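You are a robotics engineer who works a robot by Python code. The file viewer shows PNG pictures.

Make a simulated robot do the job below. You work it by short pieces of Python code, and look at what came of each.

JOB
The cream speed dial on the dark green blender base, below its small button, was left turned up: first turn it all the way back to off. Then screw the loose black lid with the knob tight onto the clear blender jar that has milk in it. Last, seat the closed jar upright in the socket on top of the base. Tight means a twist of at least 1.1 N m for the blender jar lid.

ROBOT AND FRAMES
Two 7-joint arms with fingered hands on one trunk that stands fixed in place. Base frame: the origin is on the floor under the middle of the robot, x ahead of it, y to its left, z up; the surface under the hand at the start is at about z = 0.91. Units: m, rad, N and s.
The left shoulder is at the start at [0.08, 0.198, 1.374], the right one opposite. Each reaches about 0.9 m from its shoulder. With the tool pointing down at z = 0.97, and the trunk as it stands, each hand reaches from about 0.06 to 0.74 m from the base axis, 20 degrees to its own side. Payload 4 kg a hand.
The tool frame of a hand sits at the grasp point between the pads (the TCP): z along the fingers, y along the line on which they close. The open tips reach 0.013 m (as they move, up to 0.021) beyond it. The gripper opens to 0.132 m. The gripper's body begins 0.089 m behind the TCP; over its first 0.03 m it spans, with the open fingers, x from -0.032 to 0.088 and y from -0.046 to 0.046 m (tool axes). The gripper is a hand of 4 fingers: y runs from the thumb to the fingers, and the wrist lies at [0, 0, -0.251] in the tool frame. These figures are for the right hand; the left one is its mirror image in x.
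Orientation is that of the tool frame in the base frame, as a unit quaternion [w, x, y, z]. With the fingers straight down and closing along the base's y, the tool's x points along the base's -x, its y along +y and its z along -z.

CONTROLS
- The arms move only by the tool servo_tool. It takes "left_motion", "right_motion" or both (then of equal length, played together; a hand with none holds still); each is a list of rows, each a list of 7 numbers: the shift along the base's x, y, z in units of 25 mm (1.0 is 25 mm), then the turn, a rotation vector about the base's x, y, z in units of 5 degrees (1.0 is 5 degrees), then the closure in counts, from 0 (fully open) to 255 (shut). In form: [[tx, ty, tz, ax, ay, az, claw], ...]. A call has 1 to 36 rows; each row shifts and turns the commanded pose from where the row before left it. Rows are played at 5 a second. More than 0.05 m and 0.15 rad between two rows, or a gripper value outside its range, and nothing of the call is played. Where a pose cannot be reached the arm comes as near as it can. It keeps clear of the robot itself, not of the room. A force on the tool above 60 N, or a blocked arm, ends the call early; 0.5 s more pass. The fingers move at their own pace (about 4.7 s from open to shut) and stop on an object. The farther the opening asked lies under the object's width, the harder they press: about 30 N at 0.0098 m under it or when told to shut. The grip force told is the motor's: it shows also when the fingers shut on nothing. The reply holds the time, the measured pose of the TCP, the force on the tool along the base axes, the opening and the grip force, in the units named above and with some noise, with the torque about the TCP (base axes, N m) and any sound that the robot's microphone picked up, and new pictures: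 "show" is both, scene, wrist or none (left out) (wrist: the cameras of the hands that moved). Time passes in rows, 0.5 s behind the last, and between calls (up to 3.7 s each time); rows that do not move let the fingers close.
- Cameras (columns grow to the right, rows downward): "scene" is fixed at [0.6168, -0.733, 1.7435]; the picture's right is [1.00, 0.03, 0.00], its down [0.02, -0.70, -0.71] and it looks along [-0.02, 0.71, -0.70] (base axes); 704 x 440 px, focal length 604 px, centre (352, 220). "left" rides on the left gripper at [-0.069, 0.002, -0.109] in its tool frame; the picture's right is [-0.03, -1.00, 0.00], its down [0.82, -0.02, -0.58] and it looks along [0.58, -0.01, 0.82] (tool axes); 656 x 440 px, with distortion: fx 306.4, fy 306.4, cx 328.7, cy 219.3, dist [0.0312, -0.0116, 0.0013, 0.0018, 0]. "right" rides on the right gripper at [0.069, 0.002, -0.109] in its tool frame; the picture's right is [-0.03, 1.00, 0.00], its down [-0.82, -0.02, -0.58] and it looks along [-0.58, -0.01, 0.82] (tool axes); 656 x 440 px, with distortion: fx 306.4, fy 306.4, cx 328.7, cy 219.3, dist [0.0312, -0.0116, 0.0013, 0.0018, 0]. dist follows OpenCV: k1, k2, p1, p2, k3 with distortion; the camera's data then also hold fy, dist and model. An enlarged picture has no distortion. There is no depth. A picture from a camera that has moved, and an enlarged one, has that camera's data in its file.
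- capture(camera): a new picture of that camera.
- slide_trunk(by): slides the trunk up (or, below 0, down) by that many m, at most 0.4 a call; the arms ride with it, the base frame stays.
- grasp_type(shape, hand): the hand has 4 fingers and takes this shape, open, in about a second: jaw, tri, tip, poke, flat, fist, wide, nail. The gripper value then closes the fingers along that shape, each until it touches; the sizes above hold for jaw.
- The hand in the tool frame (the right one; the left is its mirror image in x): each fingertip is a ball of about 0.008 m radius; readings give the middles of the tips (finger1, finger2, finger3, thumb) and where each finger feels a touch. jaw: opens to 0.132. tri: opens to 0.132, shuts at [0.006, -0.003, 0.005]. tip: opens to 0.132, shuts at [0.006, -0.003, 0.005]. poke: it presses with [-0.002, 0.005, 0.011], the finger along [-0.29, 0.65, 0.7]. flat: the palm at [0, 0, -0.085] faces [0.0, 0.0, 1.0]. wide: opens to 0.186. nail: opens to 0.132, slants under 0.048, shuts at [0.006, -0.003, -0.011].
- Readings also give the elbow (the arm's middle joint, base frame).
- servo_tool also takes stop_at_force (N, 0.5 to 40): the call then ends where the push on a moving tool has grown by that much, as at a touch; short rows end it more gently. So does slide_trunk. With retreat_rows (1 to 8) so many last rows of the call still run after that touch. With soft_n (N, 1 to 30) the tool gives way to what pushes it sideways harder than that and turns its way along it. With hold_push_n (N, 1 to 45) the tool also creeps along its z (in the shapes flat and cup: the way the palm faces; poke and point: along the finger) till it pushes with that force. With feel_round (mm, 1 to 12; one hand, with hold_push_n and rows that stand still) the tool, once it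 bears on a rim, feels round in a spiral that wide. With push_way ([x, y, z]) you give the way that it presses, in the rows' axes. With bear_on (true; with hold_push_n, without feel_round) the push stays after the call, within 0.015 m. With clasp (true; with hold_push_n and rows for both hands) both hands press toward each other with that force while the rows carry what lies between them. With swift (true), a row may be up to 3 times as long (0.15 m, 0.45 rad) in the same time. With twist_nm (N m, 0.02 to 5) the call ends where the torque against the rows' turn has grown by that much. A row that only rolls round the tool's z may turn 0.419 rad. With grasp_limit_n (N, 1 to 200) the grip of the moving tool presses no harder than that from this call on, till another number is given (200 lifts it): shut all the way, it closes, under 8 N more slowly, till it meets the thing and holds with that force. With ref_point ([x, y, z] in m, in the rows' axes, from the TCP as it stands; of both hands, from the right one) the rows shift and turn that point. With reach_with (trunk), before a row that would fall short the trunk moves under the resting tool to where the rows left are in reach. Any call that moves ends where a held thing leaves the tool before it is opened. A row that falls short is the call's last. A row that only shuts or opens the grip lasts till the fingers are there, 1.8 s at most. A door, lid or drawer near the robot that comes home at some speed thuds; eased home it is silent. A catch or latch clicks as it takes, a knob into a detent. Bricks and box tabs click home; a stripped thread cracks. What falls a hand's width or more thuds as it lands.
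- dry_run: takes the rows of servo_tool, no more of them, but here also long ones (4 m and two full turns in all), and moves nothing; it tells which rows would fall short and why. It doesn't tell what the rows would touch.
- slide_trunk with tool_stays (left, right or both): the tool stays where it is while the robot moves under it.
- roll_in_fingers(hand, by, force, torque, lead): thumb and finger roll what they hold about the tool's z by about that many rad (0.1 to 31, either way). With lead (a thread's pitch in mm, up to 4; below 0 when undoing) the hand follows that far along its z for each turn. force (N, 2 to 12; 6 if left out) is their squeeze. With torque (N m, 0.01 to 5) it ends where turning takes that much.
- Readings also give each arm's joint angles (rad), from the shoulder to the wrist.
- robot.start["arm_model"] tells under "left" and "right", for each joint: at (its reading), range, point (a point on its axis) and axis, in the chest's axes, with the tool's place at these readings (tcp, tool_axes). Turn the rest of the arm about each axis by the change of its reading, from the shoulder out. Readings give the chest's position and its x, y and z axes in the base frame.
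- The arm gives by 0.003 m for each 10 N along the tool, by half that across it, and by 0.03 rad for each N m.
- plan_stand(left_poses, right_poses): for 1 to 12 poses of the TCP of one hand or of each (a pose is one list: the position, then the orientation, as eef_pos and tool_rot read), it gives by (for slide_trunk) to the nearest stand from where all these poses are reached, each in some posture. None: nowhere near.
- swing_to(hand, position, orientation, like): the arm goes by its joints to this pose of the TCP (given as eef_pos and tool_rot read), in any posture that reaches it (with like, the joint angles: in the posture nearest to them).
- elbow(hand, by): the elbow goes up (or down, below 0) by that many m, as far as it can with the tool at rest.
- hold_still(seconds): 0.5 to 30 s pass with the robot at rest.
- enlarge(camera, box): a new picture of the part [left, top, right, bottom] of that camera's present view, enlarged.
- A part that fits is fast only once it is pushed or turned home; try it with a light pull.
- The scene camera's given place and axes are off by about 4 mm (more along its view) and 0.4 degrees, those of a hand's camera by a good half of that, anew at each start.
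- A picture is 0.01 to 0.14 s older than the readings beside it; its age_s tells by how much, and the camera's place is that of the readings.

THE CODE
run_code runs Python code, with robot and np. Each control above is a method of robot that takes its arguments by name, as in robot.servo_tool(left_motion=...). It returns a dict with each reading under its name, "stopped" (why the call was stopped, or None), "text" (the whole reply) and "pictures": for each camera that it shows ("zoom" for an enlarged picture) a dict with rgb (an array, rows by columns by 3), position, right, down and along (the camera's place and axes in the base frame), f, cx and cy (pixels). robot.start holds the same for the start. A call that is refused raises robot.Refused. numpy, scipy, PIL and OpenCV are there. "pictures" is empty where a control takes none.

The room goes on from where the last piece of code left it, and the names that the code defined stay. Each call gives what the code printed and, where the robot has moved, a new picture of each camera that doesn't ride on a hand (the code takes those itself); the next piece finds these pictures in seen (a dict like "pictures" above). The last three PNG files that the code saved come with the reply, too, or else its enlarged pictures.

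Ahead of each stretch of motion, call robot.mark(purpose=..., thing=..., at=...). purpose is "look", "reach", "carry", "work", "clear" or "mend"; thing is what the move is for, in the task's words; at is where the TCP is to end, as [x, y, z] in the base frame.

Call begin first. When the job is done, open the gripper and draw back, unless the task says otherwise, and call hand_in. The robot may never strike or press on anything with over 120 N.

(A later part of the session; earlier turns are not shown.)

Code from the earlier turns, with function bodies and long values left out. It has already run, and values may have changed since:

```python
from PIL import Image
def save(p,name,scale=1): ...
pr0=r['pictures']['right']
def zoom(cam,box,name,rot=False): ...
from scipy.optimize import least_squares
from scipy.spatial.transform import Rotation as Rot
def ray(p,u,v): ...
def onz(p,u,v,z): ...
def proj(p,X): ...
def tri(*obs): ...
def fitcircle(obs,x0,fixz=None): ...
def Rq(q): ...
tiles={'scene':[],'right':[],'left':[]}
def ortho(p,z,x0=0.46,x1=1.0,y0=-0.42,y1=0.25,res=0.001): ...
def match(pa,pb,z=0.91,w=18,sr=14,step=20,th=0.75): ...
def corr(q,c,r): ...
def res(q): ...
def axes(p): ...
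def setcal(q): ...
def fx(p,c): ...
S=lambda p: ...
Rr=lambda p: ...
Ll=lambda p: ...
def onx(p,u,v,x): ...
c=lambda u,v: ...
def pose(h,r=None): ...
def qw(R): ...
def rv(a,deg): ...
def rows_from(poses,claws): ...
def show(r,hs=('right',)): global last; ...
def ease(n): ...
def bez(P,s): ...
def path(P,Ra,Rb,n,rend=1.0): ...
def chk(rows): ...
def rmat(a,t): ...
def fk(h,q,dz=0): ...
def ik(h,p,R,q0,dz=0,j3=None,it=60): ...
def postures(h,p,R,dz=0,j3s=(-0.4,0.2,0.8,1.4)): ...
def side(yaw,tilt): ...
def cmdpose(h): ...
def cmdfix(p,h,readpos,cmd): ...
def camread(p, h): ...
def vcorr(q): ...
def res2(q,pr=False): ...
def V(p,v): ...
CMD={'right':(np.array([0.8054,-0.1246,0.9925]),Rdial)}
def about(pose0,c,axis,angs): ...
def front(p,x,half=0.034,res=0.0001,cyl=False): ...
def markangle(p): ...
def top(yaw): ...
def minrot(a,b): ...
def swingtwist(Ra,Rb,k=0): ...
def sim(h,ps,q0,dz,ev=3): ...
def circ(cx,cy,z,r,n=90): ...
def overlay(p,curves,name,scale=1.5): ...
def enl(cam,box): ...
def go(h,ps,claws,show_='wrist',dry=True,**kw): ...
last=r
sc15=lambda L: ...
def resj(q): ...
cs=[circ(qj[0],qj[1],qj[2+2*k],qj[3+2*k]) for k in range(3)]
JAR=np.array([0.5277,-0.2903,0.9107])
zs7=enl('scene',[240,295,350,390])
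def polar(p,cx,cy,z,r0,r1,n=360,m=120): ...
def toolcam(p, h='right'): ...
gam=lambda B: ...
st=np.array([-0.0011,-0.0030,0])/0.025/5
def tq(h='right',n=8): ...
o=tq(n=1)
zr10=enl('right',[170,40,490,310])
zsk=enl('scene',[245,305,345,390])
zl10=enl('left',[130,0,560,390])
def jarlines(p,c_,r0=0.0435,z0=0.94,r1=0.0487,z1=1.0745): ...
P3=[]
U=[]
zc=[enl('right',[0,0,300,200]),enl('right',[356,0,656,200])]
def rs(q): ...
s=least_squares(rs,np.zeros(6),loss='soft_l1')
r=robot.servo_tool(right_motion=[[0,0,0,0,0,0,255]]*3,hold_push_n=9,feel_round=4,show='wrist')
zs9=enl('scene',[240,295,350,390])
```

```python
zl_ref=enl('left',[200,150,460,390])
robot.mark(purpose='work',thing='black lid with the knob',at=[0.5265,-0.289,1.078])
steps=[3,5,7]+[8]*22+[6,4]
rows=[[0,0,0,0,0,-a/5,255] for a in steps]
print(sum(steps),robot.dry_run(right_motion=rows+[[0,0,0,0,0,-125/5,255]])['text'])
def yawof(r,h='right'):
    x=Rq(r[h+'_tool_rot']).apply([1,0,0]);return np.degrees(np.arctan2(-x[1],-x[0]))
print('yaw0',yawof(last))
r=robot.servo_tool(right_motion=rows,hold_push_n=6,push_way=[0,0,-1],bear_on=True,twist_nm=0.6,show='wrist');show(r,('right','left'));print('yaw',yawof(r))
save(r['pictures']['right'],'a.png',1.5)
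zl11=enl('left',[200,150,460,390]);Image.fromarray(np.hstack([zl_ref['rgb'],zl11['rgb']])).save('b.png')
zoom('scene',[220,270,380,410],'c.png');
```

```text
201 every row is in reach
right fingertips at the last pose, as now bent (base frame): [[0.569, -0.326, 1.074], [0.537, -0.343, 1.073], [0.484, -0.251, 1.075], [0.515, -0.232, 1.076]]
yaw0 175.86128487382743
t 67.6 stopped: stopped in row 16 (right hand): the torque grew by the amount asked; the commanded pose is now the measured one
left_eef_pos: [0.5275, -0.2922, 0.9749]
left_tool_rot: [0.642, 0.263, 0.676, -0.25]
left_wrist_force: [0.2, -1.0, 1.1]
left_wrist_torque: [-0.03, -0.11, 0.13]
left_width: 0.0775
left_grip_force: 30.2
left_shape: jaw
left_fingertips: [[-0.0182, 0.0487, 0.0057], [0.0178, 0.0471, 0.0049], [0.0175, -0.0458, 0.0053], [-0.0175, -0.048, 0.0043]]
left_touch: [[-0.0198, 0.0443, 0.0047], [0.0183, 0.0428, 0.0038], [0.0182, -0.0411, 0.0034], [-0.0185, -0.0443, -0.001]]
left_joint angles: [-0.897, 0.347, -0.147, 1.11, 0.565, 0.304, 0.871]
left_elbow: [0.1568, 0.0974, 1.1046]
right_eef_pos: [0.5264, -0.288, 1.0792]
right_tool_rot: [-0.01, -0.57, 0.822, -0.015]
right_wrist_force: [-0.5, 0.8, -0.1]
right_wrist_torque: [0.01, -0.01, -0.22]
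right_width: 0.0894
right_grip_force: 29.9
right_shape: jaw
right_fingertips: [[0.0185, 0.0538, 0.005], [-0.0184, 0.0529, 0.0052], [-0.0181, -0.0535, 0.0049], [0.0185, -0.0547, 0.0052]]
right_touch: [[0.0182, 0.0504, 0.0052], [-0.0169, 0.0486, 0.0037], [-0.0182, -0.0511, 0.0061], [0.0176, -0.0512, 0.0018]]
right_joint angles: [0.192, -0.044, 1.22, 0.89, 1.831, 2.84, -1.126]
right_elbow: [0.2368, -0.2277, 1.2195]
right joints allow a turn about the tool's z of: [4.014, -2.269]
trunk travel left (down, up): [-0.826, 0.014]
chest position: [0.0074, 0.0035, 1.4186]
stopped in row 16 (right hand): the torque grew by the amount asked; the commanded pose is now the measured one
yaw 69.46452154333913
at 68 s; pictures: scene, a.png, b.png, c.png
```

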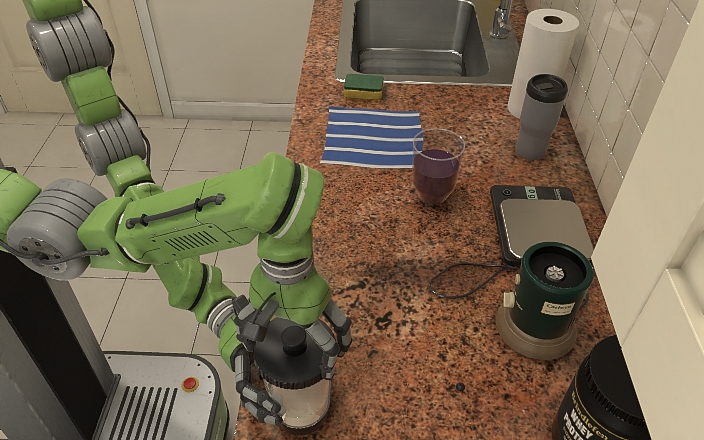

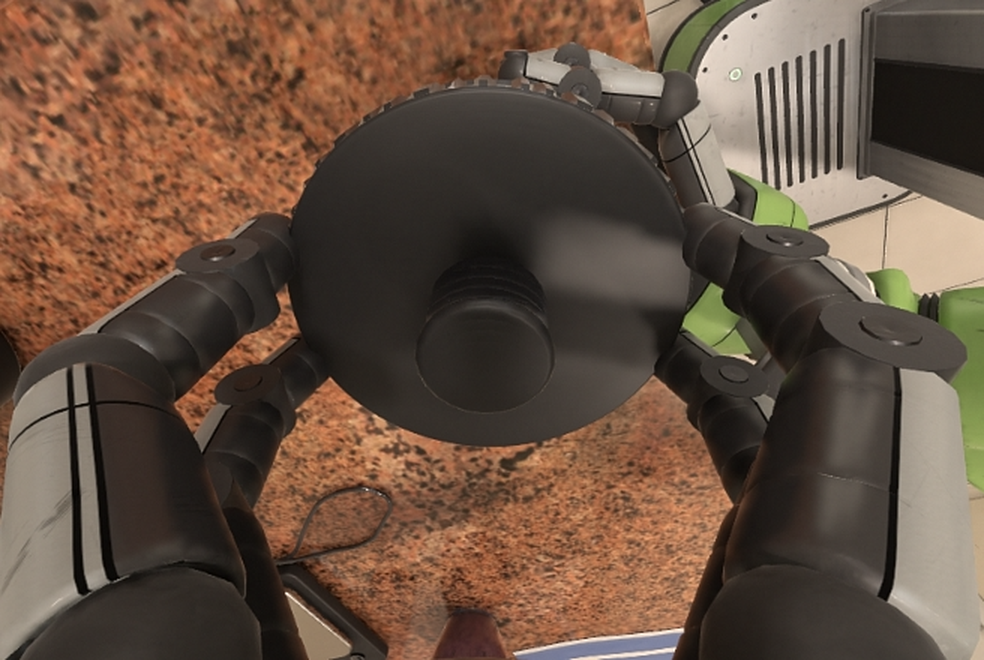

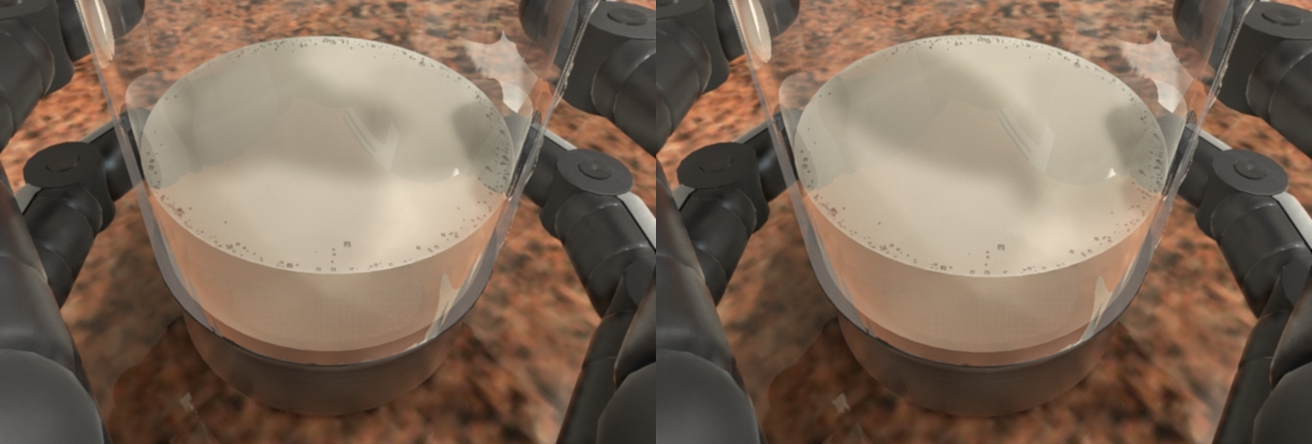

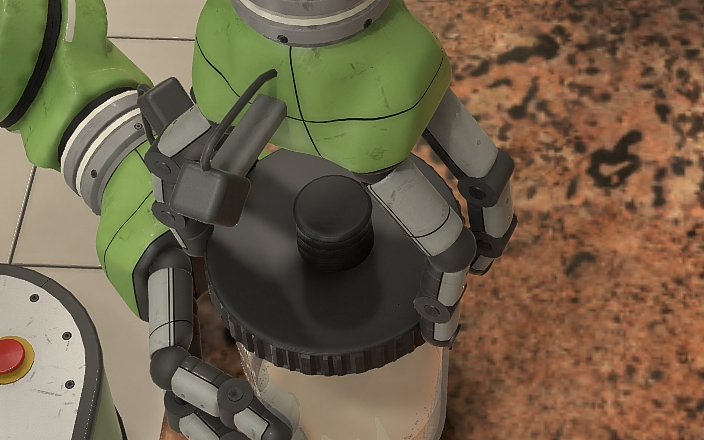

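```python
for a,b in[((228,97),(300,783)),((160,143),(375,820)),((170,3),(255,860))]:
    X,e=tri((S(zs7),a[0]/1.5,a[1]/1.5),(Rr(zr10),b[0]/2,b[1]/2));d=X[:2]-[0.527,-0.289]
    print(X,e,'radius',np.hypot(*d),'az',np.degrees(np.arctan2(d[1],d[0])))
zs11=enl('scene',[225,295,345,400]);o=dict(S(zs11));o['rgb']=gam(o['rgb'])
overlay(o,[circ(0.527,-0.289,1.0775,0.053),circ(0.527,-0.289,1.0635,0.054),circ(0.527,-0.289,1.1004,0.0161,40)],'a.png',2)
zr11=enl('right',[420,100,600,300]);Image.fromarray(gam(zr11['rgb'])).resize((984,666)).save('b.png')
save(robot.capture(camera='left')['pictures']['left'],'c.png',1.5)
```

```text
[ 0.4562 -0.2139  1.054 ] [0.0008, 0.0008] radius 0.10317514138763724 az 133.2982475903209
[ 0.4443 -0.2258  1.0537] [0.0008, 0.0008] radius 0.10411674012459816 az 142.6246917619048
[ 0.4433 -0.2009  1.0634] [0.0017, 0.0017] radius 0.12150363360950113 az 133.53467630487128
at 68 s; pictures: a.png, b.png, c.png
```

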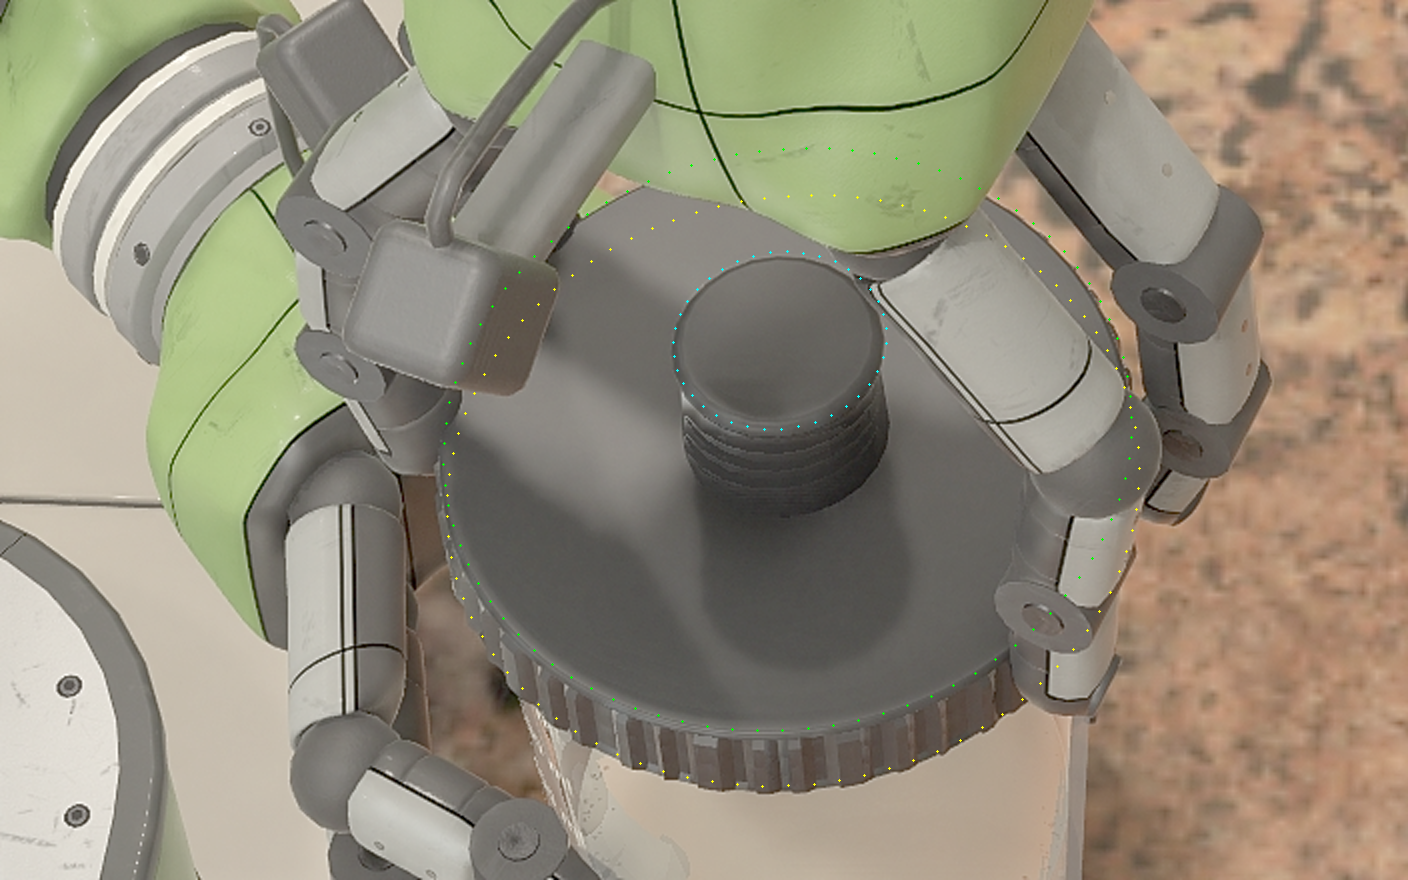

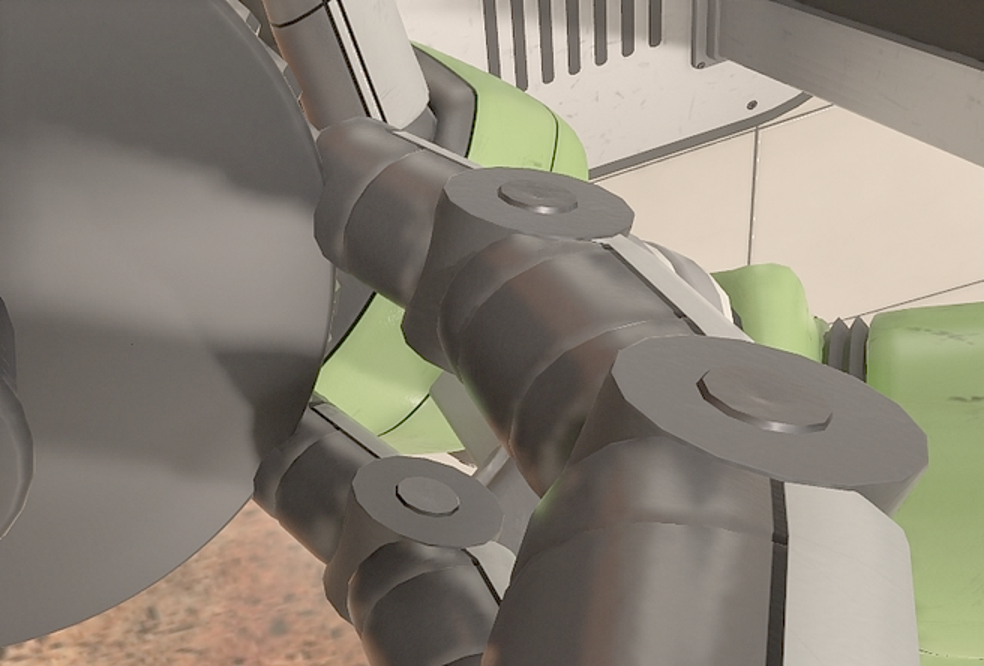

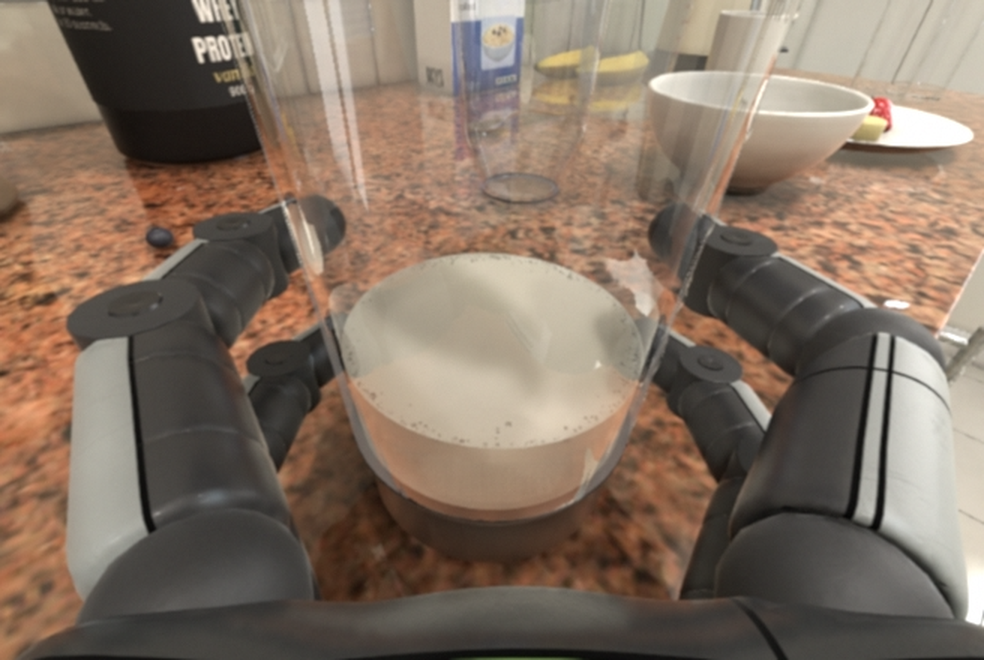

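```python
def screw(steps,tw,push=4,still=0):
    rows=[[0,0,0,0,0,-a/5,255] for a in steps]+[[0,0,0,0,0,0,255]]*still
    r=robot.servo_tool(right_motion=rows,hold_push_n=push,push_way=[0,0,-1],bear_on=True,twist_nm=tw,show='none')
    global last;last=r
    print('t',r['time'],r['stopped']);print('yaw',round(yawof(r),1),r['right_eef_pos'],'F',r['right_wrist_force'],'T',r['right_wrist_torque'],'| L',r['left_wrist_force'],r['left_wrist_torque'],r['right_joint angles'],[l for l in r['text'].split('\n') if 'heard' in l])
    return r
zr_ref=enl('right',[230,30,430,130])
r=screw([2]*7,1.55)
zl11=enl('left',[200,150,460,390]);Image.fromarray(np.hstack([zl_ref['rgb'],zl11['rgb']])).save('b.png')
zr12=enl('right',[230,30,430,130]);Image.fromarray(np.vstack([zr_ref['rgb'][:300],zr12['rgb'][:300]])).save('a.png')
```

```text
t 70.7 None
yaw 58.1 [0.526, -0.2885, 1.0795] F [-5.2, -0.4, 2.9] T [0.14, 0.37, 1.15] | L [5.6, -0.1, -0.3] [-0.19, 0.12, -1.2] [0.194, -0.028, 1.222, 0.867, 1.792, 2.883, -0.97] []
at 71 s; pictures: scene, b.png, a.png
```

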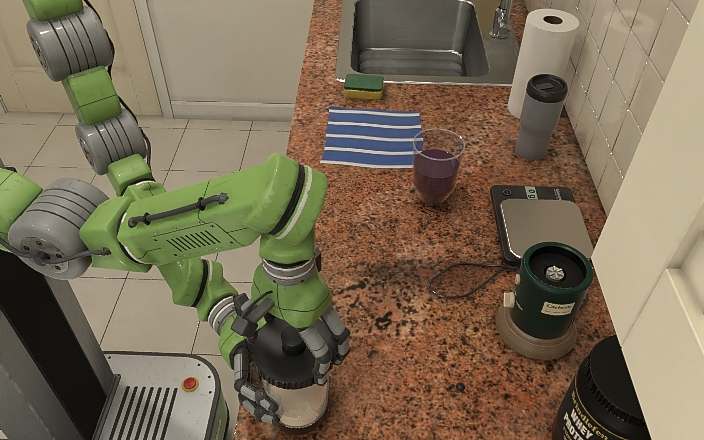

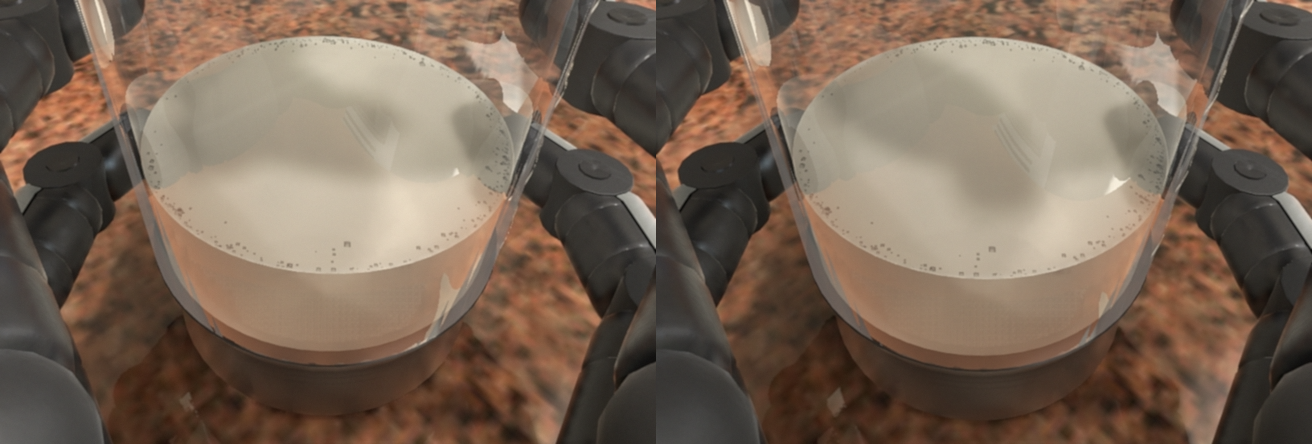

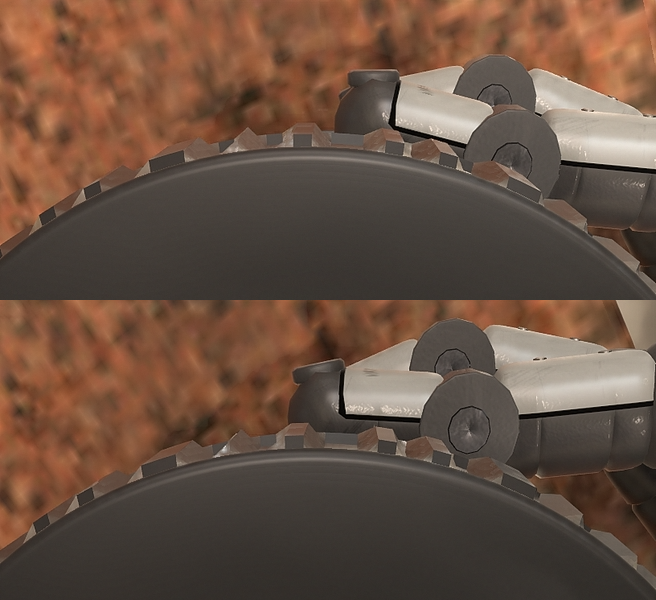

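```python
r=screw([1.5]*4,0.5,still=2)
zl11=enl('left',[200,150,460,390]);Image.fromarray(np.hstack([zl_ref['rgb'],zl11['rgb']])).save('b.png')
zr12=enl('right',[230,30,430,130]);Image.fromarray(np.vstack([zr_ref['rgb'][:300],zr12['rgb'][:300]])).save('a.png')
zs11=enl('scene',[225,295,345,440]);o=dict(S(zs11));o['rgb']=gam(o['rgb'])
overlay(o,[circ(0.527,-0.289,1.077,0.053),circ(0.527,-0.289,1.063,0.054),circ(0.527,-0.289,1.1,0.0161,40),circ(0.527,-0.289,0.9125,0.0405)],'c.png',2)
print(r['left_tool_rot'],r['right_tool_rot'],r['left_eef_pos'])
```

```text
t 72.4 None
yaw 52.5 [0.525, -0.2886, 1.0793] F [-6.5, -0.2, 5.1] T [0.24, 0.45, 1.24] | L [6.7, 0.3, -0.7] [-0.19, 0.15, -1.26] [0.192, -0.03, 1.223, 0.864, 1.787, 2.885, -0.871] []
[0.633, 0.273, 0.675, -0.263] [-0.016, -0.442, 0.897, -0.009] [0.5241, -0.2933, 0.9751]
at 72 s; pictures: scene, b.png, a.png, c.png
```

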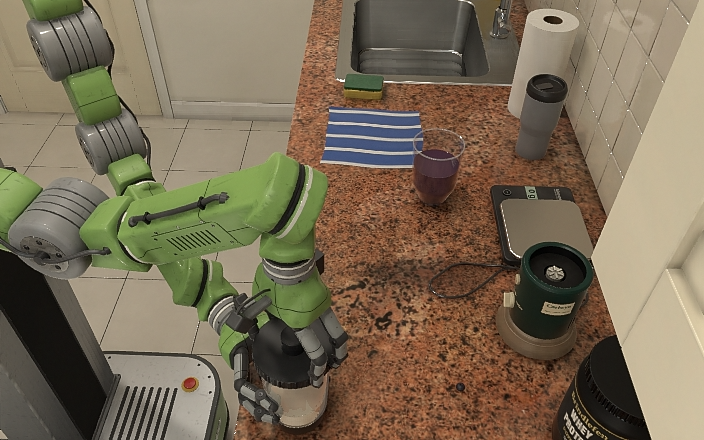

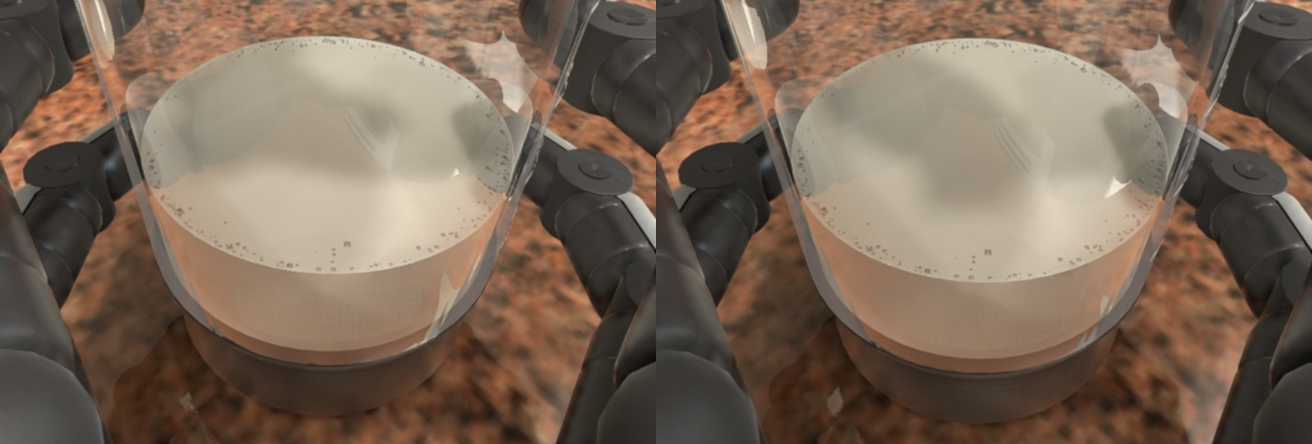

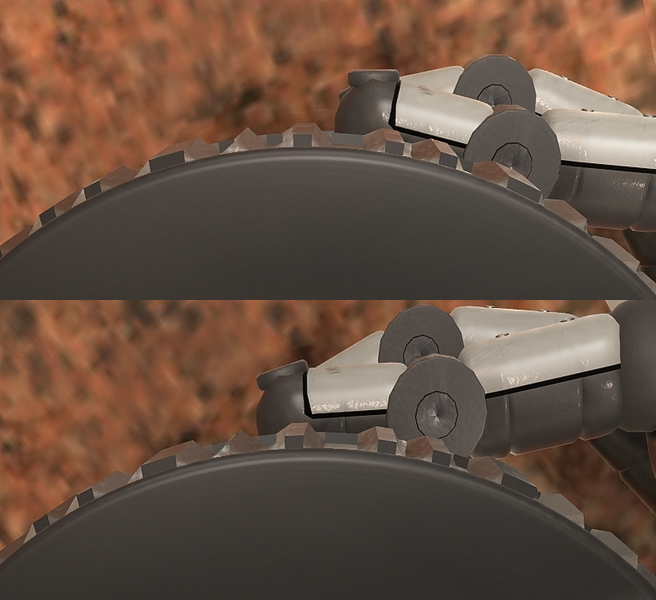

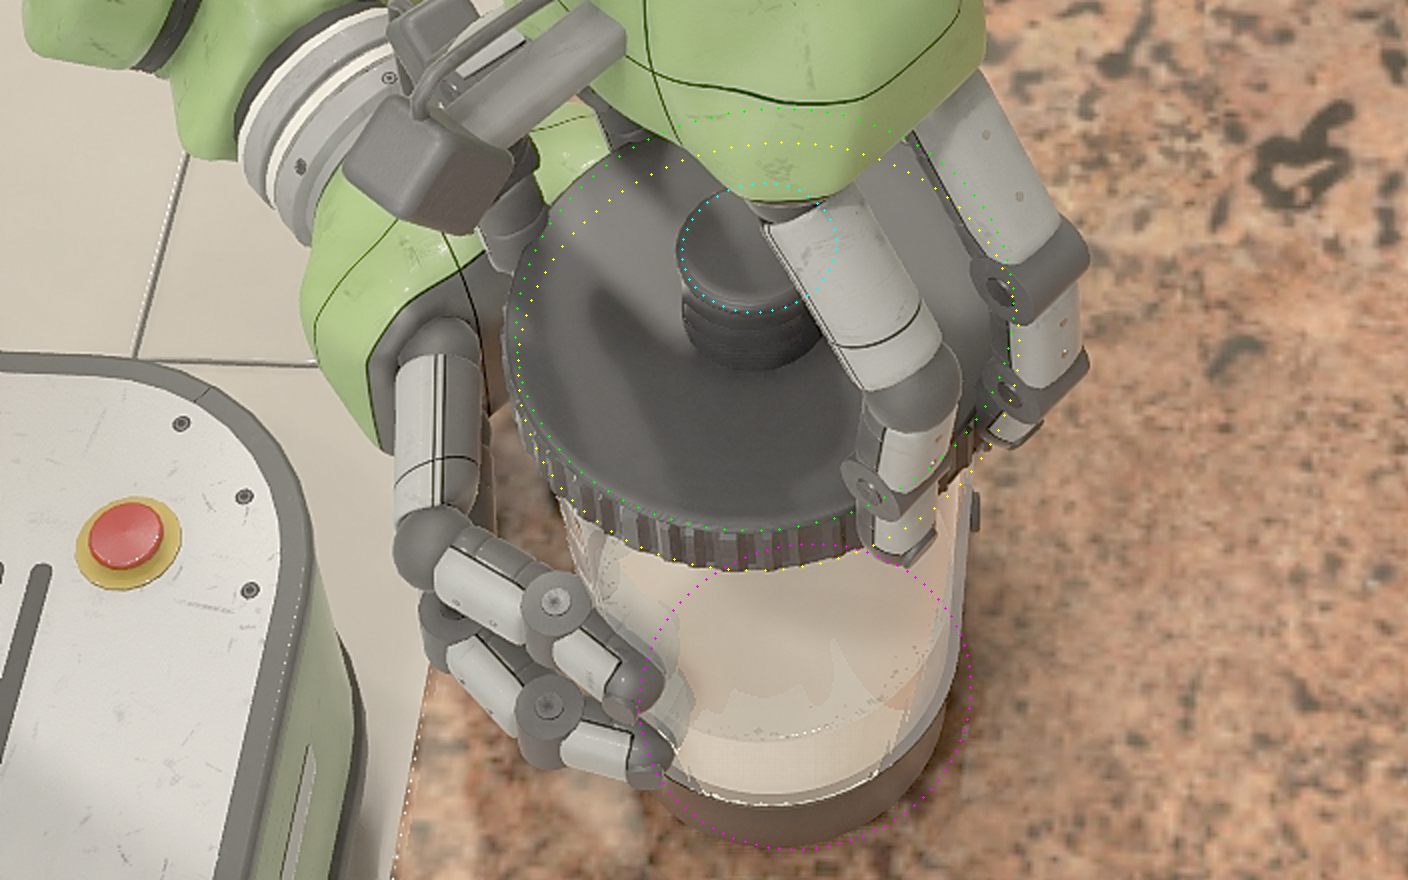

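```python
r=screw([2]*8,0.5,still=1)
zl11=enl('left',[200,150,460,390]);Image.fromarray(np.hstack([zl_ref['rgb'],zl11['rgb']])).save('b.png')
zr12=enl('right',[230,30,430,130]);Image.fromarray(np.vstack([zr_ref['rgb'][:300],zr12['rgb'][:300]])).save('a.png')
zs11=enl('scene',[225,295,345,440]);o=dict(S(zs11));o['rgb']=gam(o['rgb'])
overlay(o,[circ(0.527,-0.289,1.077,0.053),circ(0.527,-0.289,1.063,0.054),circ(0.527,-0.289,1.1,0.0161,40),circ(0.527,-0.289,0.9125,0.0405)],'c.png',2)
print(r['left_tool_rot'],r['right_tool_rot'],r['left_eef_pos'],r['right_touch'],r['left_touch'])
```

```text
t 74.1 stopped in row 6 (right hand): the torque grew by the amount asked; the commanded pose is now the measured one
yaw 44.9 [0.5236, -0.2861, 1.0799] F [-3.6, -0.5, 4.3] T [0.07, 0.28, 0.38] | L [4.0, 0.0, 0.6] [-0.13, 0.16, -0.46] [0.194, -0.024, 1.272, 0.782, 1.799, 2.882, -0.737] []
[0.625, 0.281, 0.675, -0.273] [-0.025, -0.382, 0.924, 0.0] [0.5228, -0.2938, 0.9751] [[0.0167, 0.0502, 0.0055], [-0.0169, 0.05, 0.0042], [-0.0176, -0.0494, 0.0052], [0.0176, -0.0496, 0.0025]] [[-0.0184, 0.0446, 0.0045], [0.0181, 0.0436, 0.0043], [0.0191, -0.0399, 0.0039], [-0.0185, -0.0415, -0.0003]]
at 74 s; pictures: scene, b.png, a.png, c.png
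```

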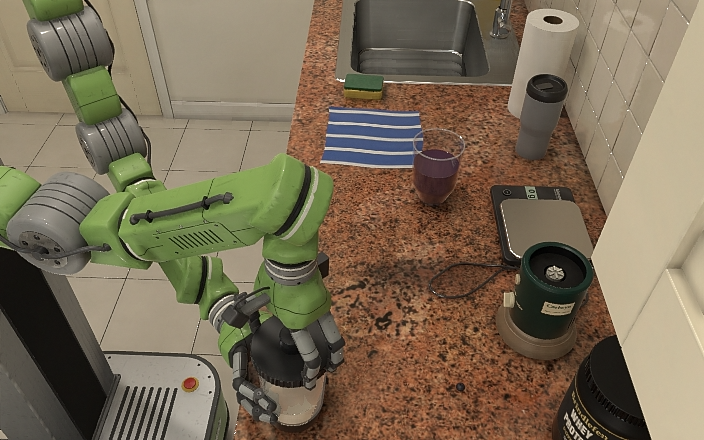

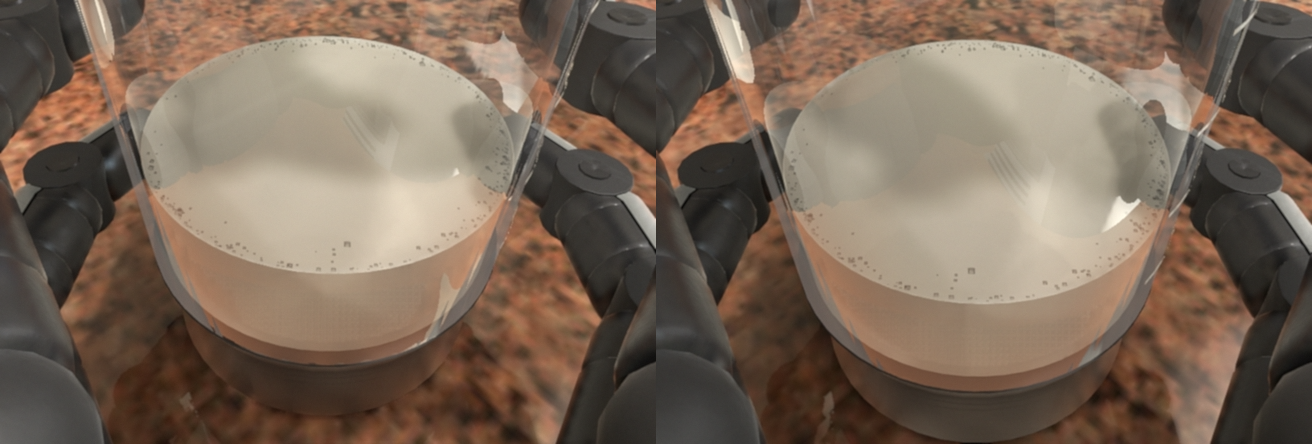

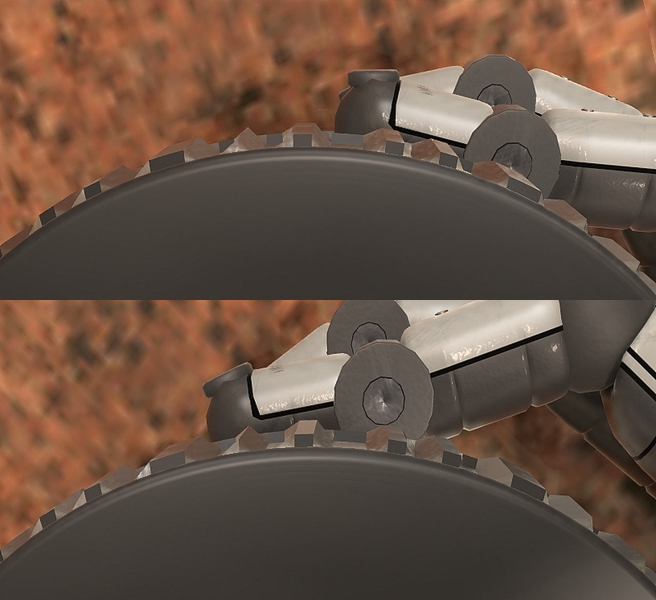

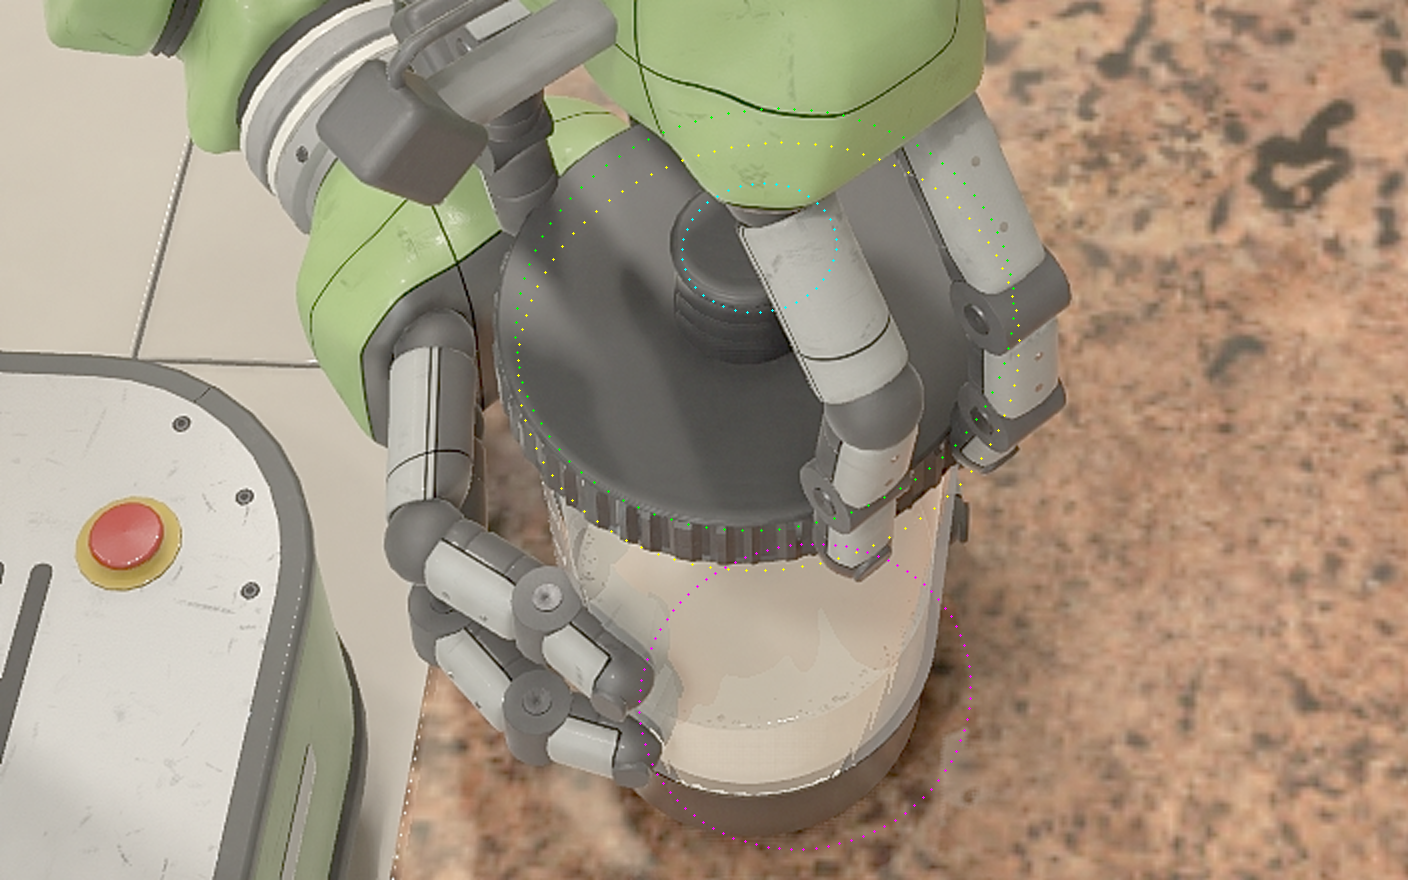

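```python
pc=cmdpose('right');Rc=pose('right')[1];print(pc)
Rlev=rv([0,0,1],yawof(last)-175.86)*Rq([-0.006,0.999,-0.036,0.015])
tgt=np.array([0.5165,-0.2862,pc[2]-0.001])
ps=[(pc,Rc)]+path([pc,tgt],Rc,Rlev,5)
robot.mark(purpose='work',thing='clear blender jar',at=[float(v) for v in tgt])
r=robot.servo_tool(right_motion=rows_from(ps,[255]*10),left_motion=[[0,0,0,0,0,0,0]]*6,show='wrist');show(r,('right','left'))
CMD['right']=(cmdpose('right'),Rlev);print(CMD['right'][0],cmdpose('left'))
zs11=enl('scene',[225,295,345,440]);o=dict(S(zs11));o['rgb']=gam(o['rgb'])
jm=lambda x,y,z0:[circ(x,y,z0+0.1663,0.053),circ(x,y,z0+0.1523,0.054),circ(x,y,z0+0.1893,0.0161,40),circ(x,y,z0+0.0018,0.0405),circ(x,y,z0+0.0285,0.0432)]
overlay(o,jm(0.5165,-0.2862,0.9107),'c.png',2)
save(r['pictures']['left'],'a.png',1.5)
tc=toolcam(pr0)
for n_,(u_,v_) in dict(pip=(880,327),dip=(828,238),mcp=(830,660)).items():print(n_,onx(tc,u_/1.5,v_/1.5,0.0285))
```

```text
[ 0.5249 -0.287   1.0798]
t 77.8 stopped: None
left_eef_pos: [0.5229, -0.2938, 0.9751]
left_tool_rot: [0.626, 0.28, 0.674, -0.274]
left_wrist_force: [0.6, -0.8, 0.3]
left_wrist_torque: [0.01, 0.0, 0.01]
left_width: 0.1312
left_grip_force: 0.1
left_shape: jaw
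left_fingertips: [[-0.0178, 0.0736, 0.0054], [0.0176, 0.0738, 0.0052], [0.0174, -0.0739, 0.0054], [-0.0178, -0.0738, 0.005]]
left_joint angles: [-0.873, 0.332, -0.155, 1.162, 0.335, 0.208, 1.155]
left_elbow: [0.1589, 0.1037, 1.0964]
right_eef_pos: [0.5164, -0.2866, 1.0784]
right_tool_rot: [-0.006, -0.375, 0.927, -0.014]
right_wrist_force: [1.0, 0.4, -3.4]
right_wrist_torque: [-0.01, -0.06, 0.02]
right_width: 0.0897
right_grip_force: 29.8
right_shape: jaw
right_fingertips: [[0.018, 0.0541, 0.005], [-0.0181, 0.0543, 0.0047], [-0.0181, -0.0535, 0.0049], [0.0182, -0.0553, 0.0067]]
right_touch: [[0.0165, 0.0503, 0.005], [-0.0169, 0.05, 0.0037], [-0.0168, -0.0499, 0.0048], [0.0172, -0.0501, 0.0034]]
right_joint angles: [0.195, -0.127, 1.344, 0.824, 1.92, 2.749, -0.599]
right_elbow: [0.2256, -0.2276, 1.2239]
left joints allow a turn about the tool's z of: [4.189, -1.92]
right joints allow a turn about the tool's z of: [3.665, -2.618]
trunk travel left (down, up): [-0.826, 0.014]
chest position: [0.009, 0.0043, 1.4167]
[ 0.5167 -0.2863  1.0791] [ 0.5232 -0.2929  0.9757]
pip [ 0.0285  0.0557 -0.0497]
dip [ 0.0285  0.0658 -0.0201]
mcp [ 0.0285  0.0254 -0.0899]
at 78 s; pictures: scene, c.png, a.png
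```

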